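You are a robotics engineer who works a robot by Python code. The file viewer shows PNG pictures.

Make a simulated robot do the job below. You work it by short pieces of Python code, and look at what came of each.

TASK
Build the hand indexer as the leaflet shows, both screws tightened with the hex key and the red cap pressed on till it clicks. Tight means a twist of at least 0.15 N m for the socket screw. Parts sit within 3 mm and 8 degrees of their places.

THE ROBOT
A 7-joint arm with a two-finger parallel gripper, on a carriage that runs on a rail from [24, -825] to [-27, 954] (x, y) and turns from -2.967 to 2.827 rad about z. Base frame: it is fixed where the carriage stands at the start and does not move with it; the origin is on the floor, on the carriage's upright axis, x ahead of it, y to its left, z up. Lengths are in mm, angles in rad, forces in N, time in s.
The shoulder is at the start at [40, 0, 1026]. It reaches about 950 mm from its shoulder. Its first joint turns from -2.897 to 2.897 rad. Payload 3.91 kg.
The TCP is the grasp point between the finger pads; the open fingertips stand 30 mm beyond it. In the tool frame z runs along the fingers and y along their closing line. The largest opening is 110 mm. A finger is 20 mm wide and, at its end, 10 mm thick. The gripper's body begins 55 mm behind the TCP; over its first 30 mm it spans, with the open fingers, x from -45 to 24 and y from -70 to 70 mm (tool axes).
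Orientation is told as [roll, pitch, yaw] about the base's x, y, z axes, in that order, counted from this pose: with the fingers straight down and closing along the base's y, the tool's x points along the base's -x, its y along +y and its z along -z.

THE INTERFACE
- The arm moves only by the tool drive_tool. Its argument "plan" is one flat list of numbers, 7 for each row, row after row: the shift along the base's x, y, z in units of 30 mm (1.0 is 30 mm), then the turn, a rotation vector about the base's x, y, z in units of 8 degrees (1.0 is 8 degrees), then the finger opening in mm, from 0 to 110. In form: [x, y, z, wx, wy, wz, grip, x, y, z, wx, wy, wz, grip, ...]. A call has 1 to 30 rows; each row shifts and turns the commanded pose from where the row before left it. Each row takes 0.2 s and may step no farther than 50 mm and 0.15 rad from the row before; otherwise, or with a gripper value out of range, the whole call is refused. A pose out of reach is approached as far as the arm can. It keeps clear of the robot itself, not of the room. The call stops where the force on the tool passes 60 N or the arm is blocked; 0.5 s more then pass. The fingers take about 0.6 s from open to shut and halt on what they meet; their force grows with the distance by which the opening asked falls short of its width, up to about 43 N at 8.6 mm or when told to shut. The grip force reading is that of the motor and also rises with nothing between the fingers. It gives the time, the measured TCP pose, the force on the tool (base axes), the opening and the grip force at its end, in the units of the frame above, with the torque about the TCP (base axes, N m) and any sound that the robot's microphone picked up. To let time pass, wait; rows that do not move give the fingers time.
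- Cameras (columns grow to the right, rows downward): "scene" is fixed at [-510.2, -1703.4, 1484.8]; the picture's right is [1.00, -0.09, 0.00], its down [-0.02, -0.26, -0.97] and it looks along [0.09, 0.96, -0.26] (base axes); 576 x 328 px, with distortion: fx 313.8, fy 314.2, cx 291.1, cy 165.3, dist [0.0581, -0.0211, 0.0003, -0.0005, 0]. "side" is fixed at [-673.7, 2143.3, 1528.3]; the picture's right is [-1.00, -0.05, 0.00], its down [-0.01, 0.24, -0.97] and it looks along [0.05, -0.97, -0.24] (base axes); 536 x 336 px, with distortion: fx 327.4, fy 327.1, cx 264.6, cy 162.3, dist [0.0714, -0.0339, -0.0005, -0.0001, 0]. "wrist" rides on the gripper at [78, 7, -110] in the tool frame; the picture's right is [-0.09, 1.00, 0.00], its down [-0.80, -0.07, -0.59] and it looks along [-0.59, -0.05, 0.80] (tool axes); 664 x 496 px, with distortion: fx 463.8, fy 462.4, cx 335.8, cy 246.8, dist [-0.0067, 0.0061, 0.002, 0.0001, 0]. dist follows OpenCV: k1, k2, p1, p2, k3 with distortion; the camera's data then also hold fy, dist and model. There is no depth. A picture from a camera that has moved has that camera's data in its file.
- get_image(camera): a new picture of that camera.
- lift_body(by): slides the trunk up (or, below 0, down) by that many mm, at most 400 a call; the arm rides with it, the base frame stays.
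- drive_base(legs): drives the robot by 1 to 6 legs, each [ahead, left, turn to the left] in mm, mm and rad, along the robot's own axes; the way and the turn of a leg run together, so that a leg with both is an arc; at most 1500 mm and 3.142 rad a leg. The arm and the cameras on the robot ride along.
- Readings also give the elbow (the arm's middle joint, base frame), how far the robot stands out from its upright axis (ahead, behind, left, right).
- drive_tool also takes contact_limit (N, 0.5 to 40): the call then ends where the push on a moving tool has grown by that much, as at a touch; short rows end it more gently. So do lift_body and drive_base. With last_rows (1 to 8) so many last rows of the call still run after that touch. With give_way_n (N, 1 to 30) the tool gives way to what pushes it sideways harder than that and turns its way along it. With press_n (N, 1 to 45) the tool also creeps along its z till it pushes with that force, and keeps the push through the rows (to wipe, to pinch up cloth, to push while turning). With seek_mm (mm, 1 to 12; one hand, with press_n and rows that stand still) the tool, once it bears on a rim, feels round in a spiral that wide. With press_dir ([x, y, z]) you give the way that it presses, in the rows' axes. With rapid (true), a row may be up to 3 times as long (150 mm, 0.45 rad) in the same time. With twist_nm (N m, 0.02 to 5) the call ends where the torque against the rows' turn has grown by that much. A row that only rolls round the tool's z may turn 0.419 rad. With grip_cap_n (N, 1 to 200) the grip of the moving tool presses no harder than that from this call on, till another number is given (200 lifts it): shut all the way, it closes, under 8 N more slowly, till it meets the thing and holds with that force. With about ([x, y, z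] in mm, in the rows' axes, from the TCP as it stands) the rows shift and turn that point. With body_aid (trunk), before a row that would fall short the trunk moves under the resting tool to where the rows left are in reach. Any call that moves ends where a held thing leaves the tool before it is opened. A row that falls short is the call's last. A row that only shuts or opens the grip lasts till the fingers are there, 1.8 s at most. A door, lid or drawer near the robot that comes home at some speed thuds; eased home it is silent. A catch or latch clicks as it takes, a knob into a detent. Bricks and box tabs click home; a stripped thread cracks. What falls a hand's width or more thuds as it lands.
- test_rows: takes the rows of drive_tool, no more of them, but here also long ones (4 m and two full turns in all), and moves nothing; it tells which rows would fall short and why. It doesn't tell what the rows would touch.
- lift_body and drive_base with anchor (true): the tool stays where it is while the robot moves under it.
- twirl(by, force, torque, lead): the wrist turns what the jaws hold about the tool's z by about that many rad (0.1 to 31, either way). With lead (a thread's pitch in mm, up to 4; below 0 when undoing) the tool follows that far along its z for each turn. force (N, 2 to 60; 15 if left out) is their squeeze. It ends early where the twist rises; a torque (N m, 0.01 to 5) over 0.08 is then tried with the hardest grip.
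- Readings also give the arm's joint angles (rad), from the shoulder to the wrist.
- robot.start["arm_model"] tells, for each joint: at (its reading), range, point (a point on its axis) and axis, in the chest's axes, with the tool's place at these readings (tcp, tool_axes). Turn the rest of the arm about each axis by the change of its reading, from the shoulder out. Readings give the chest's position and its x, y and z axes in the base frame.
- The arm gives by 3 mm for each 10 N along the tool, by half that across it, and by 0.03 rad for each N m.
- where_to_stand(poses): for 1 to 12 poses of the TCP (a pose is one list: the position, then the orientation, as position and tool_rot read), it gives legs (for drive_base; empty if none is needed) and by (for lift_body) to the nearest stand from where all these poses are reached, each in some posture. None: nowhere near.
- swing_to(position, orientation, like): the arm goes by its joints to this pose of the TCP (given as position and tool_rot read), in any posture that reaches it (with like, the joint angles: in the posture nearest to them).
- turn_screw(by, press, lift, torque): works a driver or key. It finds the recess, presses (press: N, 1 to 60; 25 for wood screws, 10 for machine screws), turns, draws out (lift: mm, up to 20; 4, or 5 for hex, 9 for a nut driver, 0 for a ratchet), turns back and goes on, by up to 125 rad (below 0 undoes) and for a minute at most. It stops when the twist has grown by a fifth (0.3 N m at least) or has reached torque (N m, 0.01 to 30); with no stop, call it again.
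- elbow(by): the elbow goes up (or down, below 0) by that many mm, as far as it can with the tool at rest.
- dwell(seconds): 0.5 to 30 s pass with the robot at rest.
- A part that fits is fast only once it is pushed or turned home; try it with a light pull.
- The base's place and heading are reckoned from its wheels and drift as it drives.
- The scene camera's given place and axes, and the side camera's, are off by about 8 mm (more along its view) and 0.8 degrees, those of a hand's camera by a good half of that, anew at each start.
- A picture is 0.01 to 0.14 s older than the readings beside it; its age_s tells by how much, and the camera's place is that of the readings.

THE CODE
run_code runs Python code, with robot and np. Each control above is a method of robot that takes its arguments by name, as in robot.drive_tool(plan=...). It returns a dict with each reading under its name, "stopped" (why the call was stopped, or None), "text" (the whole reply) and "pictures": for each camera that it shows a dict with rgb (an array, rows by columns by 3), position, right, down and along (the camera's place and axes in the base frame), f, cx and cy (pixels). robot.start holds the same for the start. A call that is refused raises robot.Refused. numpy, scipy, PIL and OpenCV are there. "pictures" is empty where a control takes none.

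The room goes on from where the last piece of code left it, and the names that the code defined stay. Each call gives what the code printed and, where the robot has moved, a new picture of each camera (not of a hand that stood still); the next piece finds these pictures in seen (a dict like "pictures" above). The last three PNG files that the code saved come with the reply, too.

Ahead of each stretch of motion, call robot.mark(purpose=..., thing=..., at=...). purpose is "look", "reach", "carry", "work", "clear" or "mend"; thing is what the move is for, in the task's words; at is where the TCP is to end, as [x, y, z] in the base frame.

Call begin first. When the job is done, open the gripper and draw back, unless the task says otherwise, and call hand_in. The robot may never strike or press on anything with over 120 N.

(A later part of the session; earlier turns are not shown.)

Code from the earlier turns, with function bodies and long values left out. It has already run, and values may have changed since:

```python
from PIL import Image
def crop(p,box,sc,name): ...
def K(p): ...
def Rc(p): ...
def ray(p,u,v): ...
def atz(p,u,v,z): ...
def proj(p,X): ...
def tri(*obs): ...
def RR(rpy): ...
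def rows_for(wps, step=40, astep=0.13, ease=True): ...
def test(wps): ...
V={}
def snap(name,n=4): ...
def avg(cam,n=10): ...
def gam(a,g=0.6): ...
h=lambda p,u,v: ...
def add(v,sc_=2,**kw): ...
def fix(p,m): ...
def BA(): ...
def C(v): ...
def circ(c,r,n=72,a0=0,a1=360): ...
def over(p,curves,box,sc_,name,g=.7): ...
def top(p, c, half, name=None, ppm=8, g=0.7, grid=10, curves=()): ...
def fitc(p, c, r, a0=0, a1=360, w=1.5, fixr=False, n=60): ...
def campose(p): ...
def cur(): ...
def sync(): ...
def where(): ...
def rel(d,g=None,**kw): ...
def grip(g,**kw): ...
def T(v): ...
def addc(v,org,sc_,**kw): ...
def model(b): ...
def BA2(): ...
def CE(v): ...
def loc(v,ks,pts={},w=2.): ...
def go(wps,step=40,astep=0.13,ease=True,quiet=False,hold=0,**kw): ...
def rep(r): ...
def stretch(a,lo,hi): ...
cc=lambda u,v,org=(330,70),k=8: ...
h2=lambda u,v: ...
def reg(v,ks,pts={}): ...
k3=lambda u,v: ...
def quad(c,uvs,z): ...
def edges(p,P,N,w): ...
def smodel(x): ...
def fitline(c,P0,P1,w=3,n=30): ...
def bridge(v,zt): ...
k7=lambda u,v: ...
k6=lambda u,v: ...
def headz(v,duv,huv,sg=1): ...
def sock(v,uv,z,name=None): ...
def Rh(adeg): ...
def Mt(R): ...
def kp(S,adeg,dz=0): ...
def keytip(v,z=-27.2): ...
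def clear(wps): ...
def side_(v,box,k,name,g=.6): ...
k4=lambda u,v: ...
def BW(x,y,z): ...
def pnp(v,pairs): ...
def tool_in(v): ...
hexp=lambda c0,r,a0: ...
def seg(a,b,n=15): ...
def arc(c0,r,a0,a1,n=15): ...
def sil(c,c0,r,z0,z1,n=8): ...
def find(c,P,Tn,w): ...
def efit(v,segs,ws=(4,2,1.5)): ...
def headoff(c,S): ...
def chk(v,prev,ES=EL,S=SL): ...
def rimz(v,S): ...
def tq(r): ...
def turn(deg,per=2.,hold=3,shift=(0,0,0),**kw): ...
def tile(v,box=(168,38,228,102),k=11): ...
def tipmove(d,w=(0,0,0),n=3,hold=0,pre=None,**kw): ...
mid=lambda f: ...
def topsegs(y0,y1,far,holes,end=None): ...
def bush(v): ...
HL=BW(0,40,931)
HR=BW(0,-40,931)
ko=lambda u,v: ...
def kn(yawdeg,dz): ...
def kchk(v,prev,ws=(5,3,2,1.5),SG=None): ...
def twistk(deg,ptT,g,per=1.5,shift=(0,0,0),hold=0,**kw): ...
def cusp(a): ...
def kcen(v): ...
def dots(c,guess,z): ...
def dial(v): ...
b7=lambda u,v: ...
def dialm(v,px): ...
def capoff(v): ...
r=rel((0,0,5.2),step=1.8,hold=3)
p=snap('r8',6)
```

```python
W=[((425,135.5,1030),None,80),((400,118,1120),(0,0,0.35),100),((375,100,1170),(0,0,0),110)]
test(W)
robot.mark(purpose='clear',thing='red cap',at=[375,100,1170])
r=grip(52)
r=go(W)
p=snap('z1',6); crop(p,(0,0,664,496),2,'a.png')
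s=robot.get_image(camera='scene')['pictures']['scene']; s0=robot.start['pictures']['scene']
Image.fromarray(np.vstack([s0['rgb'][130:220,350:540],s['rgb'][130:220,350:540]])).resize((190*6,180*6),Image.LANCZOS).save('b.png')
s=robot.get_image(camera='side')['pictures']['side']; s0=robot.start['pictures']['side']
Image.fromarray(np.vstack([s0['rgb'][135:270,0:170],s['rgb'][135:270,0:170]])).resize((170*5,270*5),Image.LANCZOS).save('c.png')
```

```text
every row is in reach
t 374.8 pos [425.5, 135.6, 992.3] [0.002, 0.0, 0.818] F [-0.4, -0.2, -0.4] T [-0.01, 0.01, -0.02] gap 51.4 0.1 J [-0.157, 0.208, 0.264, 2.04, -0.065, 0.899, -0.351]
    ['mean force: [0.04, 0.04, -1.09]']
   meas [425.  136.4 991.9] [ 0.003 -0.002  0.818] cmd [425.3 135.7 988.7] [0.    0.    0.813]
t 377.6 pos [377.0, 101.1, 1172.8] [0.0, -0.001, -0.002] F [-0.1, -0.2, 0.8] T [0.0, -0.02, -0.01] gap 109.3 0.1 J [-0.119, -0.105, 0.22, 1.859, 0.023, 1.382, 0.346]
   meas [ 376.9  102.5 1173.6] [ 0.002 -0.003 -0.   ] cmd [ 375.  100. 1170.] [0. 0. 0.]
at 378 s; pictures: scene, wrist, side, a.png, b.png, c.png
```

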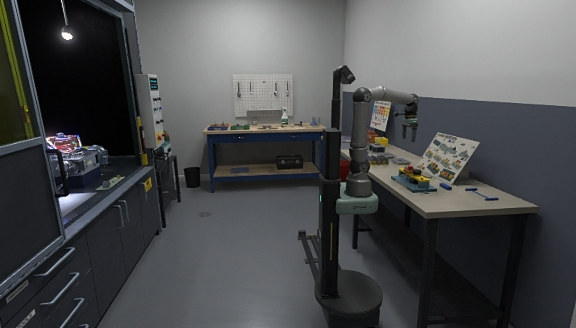

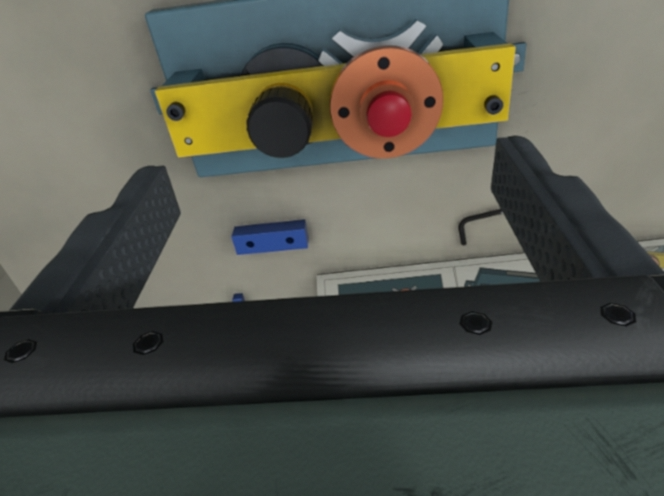

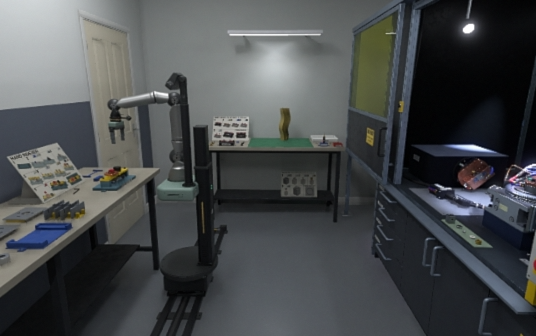

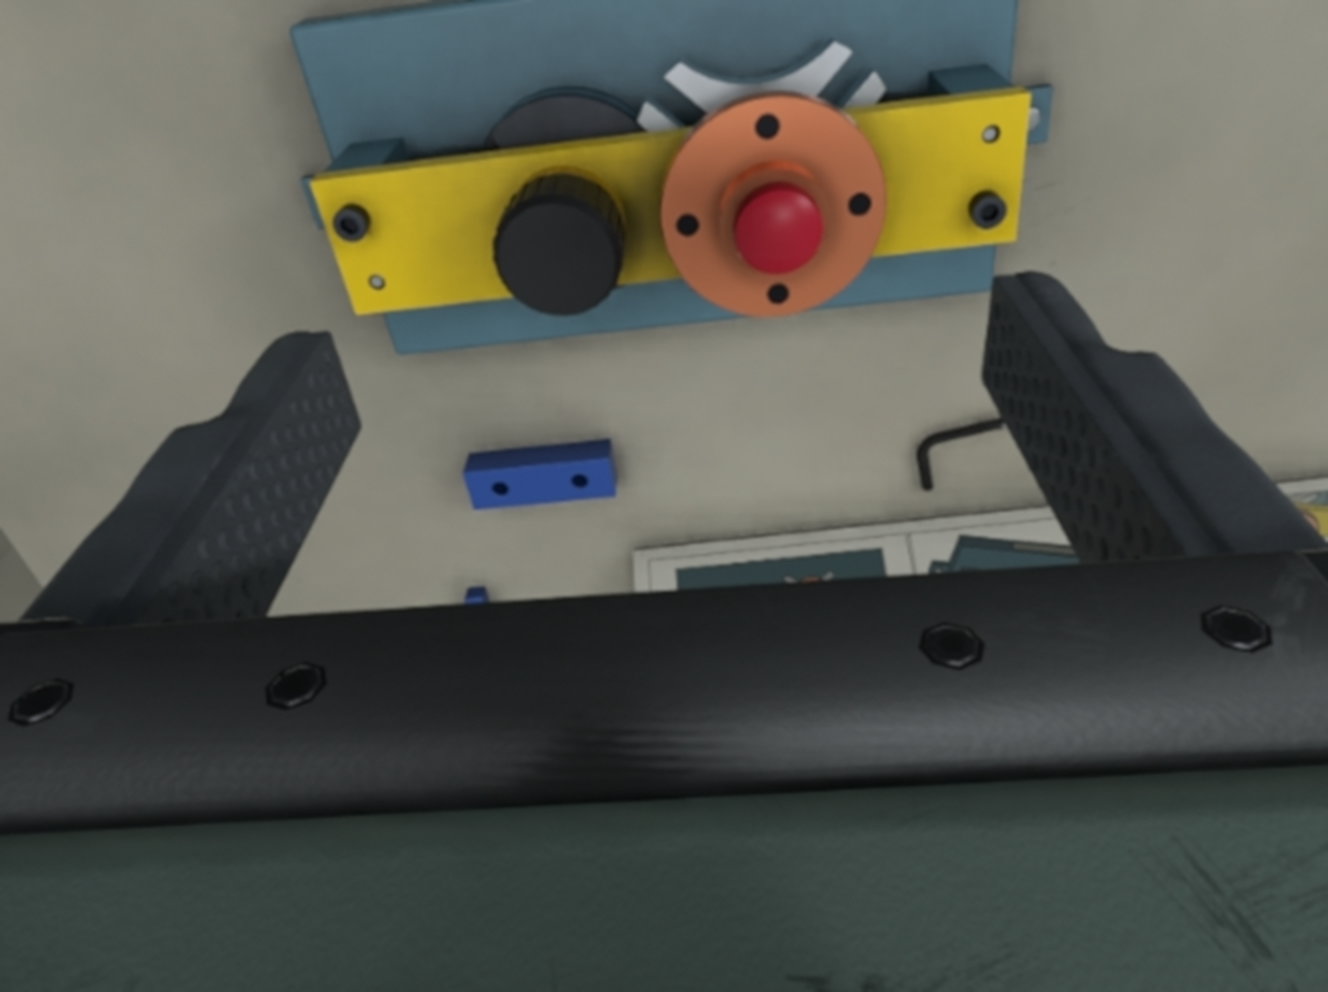

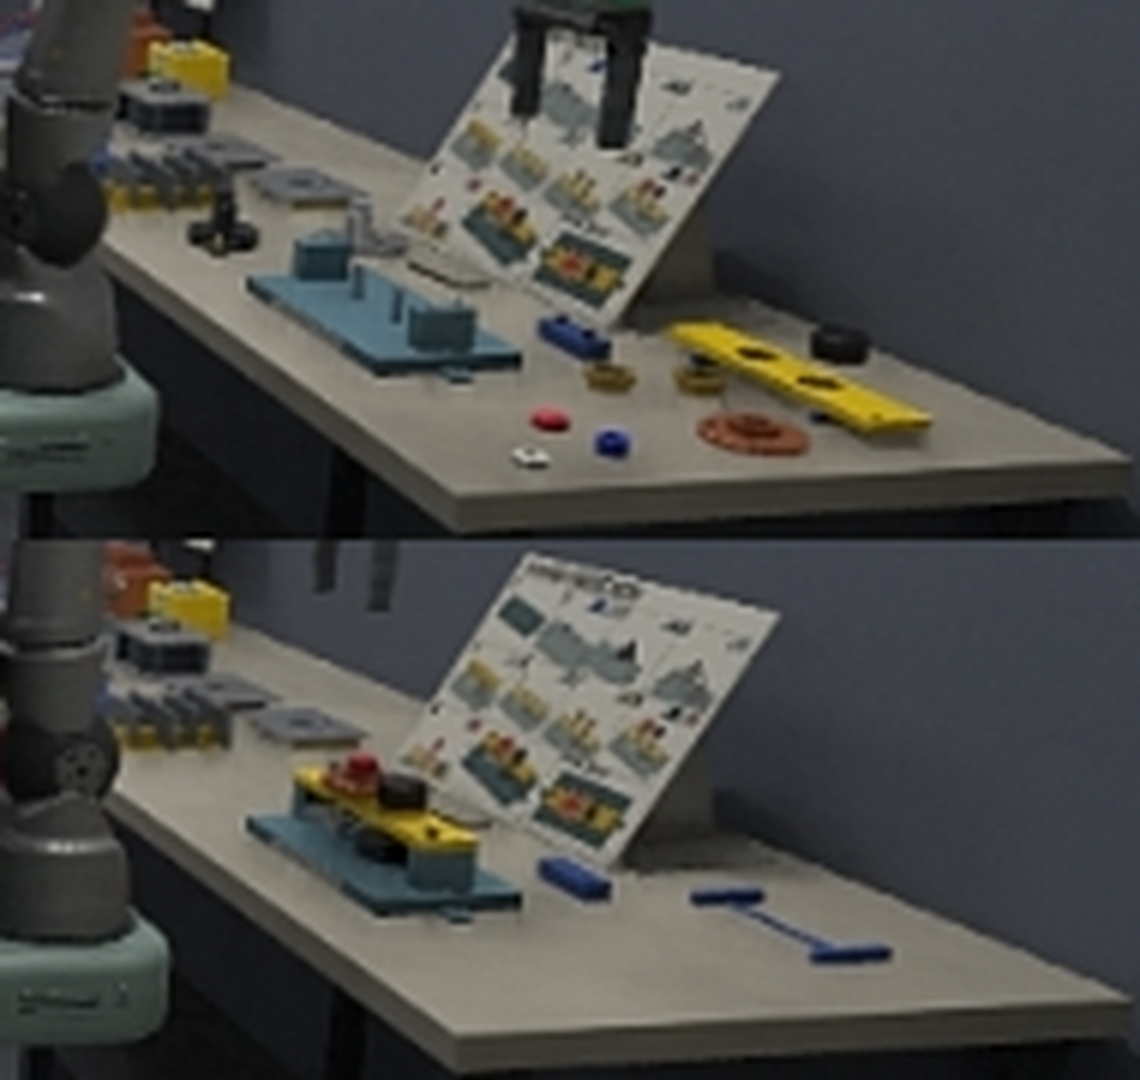

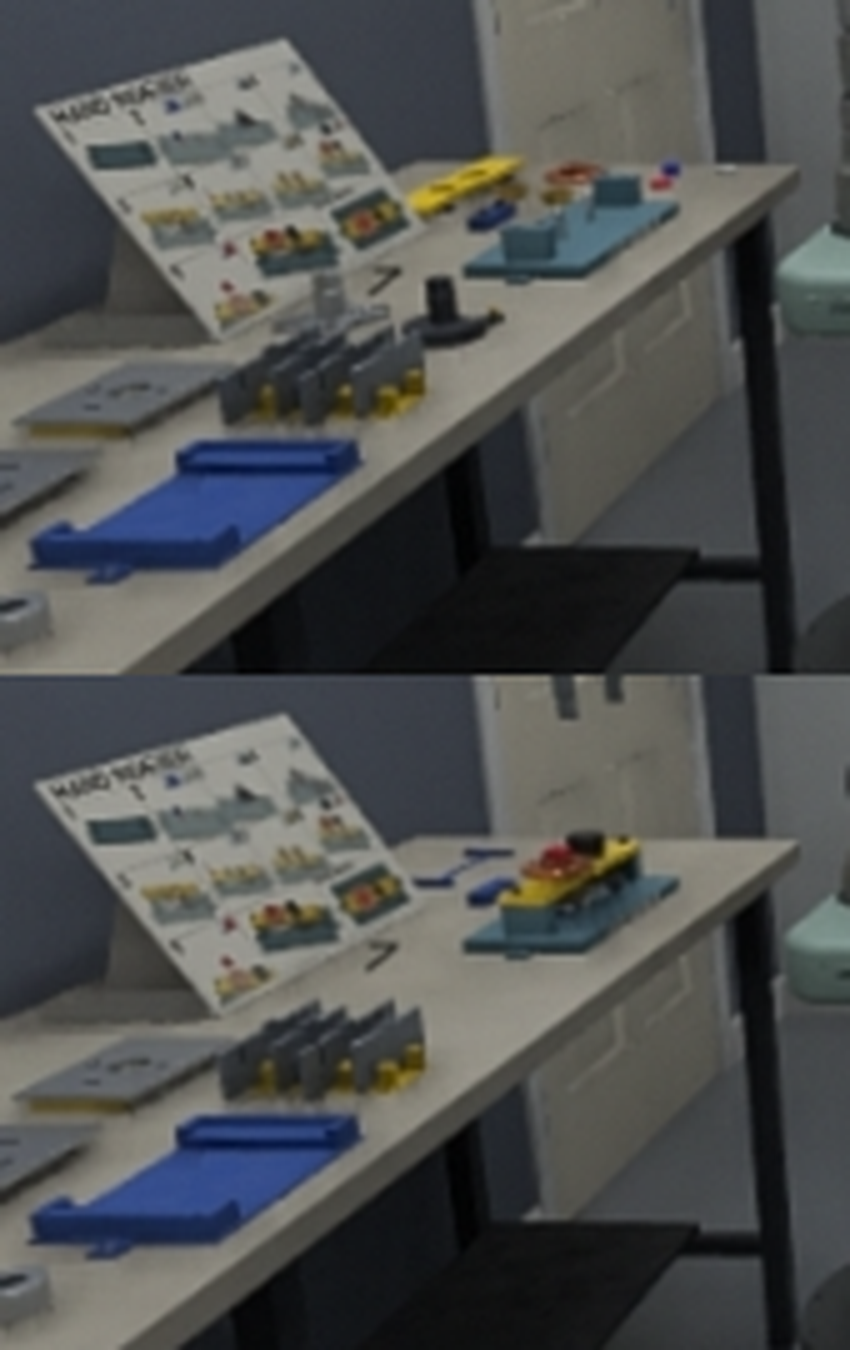

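```python
c=pnp('z1',[(BW(-28,134,931),h2(1029,94)),(BW(28,134,931),h2(1016,240)),(BW(-28,-134,931),h2(311,181)),(BW(28,-134,931),h2(356,314)),(BW(-15,122,931),h2(990,133)),(BW(15,-122,931),h2(376,282))])
Q=np.array([fitc(c,atz(c,*h2(*u),947.5),4.35,w=1.5)[0] for u in [(687,224),(767,126),(859,204),(778,293)]])
print('dial',Q.mean(0),HL,'span',np.linalg.norm(Q[2]-Q[0]),np.linalg.norm(Q[3]-Q[1]),'head',np.degrees(np.arctan2(*(Q[3]-Q[1])[1::-1])))
print('cap',fitc(c,[*HL[:2],966.5],15.3,w=2)); print('knob',fitc(c,[*HR[:2],967],22,w=3),HR)
print('leaflet corner',atz(c,*h2(634,550),861))
# rectify the leaflet's last panels from the best early view
best=[]
for k in V:
    cv=C(k); X=np.array([700,130,905.])
    if (X-cv['position'])@np.array(cv['along'])>50:
        u,v=proj(cv,X)[0]
        if 60<u<604 and 30<v<270: best.append((round(np.linalg.norm(X-cv['position'])),k,round(u),round(v)))
best.sort(); print(best[:8])
tl=[]
for dd,k,u,v in best[:4]:
    w=int(463*110/dd); tl.append(np.array(Image.fromarray(V[k]['rgb']).crop((u-w,v-w,u+w,v+w)).resize((600,600),Image.LANCZOS).rotate(180)))
while len(tl)<4: tl.append(np.zeros((600,600,3),np.uint8))
Image.fromarray(np.vstack([np.hstack(tl[:2]),np.hstack(tl[2:])])).save('a.png')
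Image.fromarray(V['z1']['rgb']).crop((130,0,540,190)).resize((1230,570),Image.LANCZOS).rotate(180).save('b.png')
```

```text
z1 e [-1.13  -0.984  0.884] [ 0.553 -1.168 -0.581] res [-0.1 -0.7 -1.1  0.5 -0.3 -0.1  0.6  0.1  1.   0.2 -0.2  0. ]
dial [426.687 136.118 947.5  ] [426.671 137.299 931.   ] span 63.768740774202044 63.71549928807308 head 1.9943133503302182
cap (array([426.644, 136.571, 966.5  ]), np.float64(15.35), 0.05)
knob (array([427.999,  57.276, 967.   ]), np.float64(23.12), 0.12) [428.927  57.33  931.   ]
leaflet corner [655.801  54.904 861.   ]
[(507, 'v2', 199, 82), (551, 'v1', 448, 244)]
at 378 s; pictures: a.png, b.png
```

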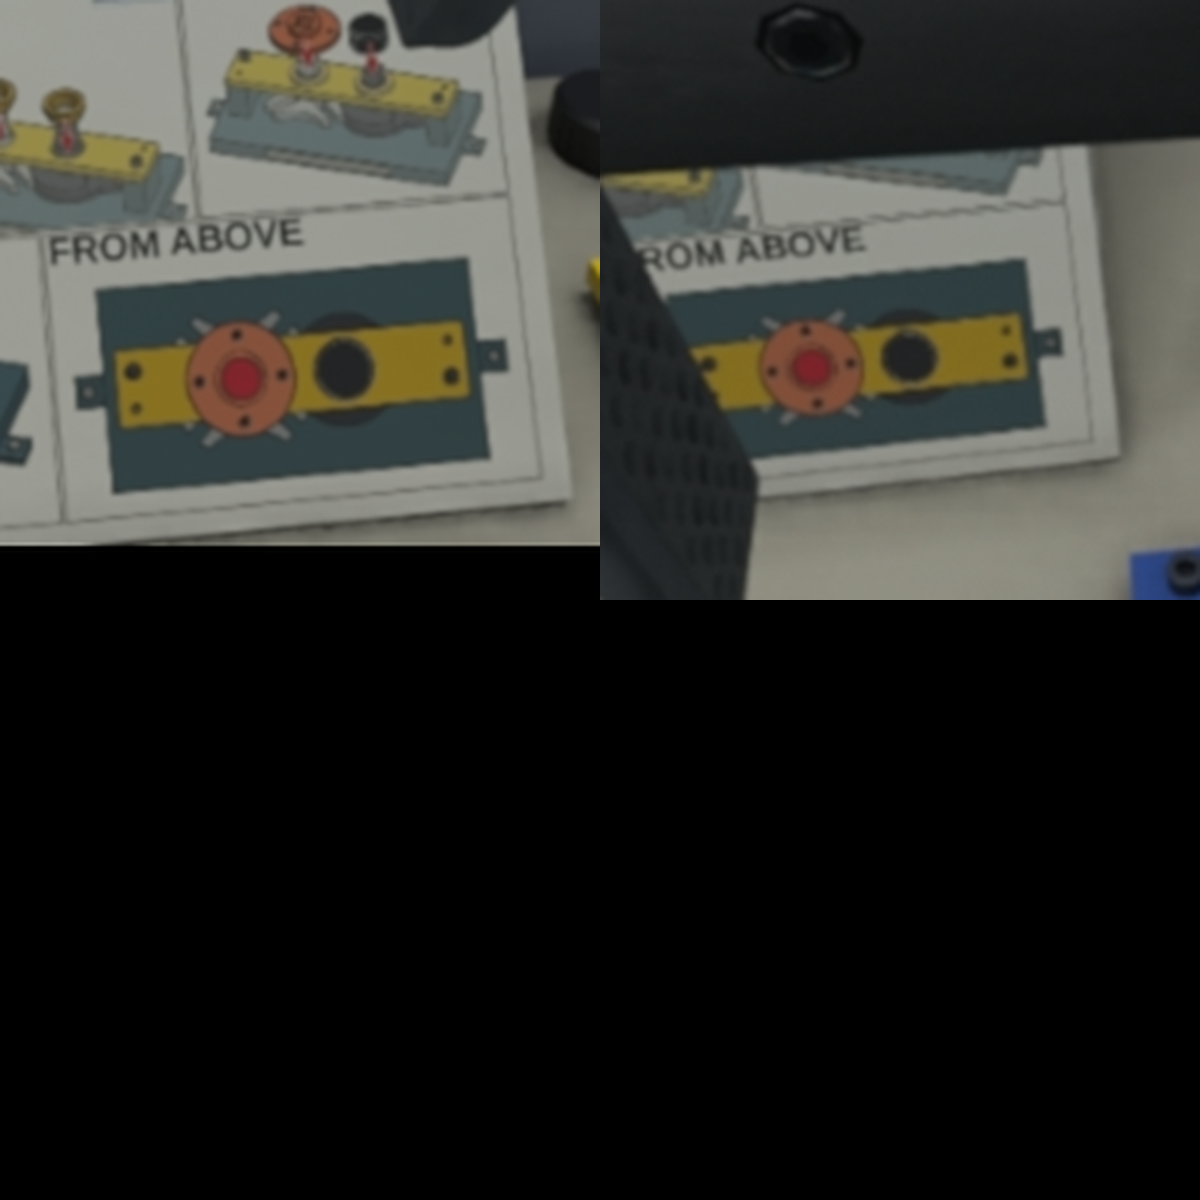

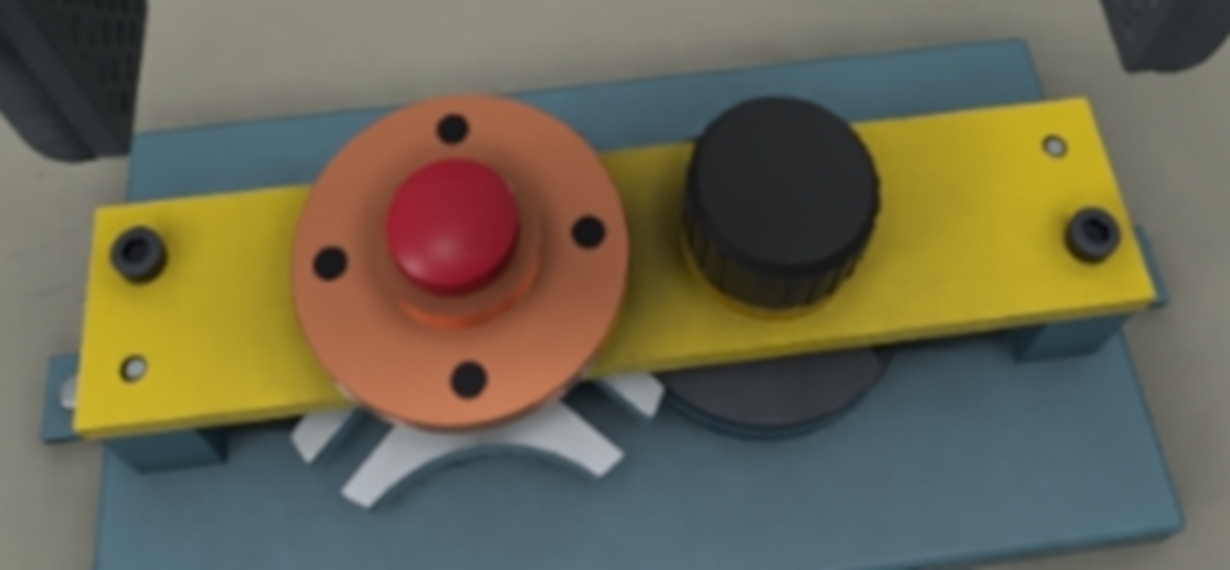

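Request:
hand_in()

```text
Handed in.
```

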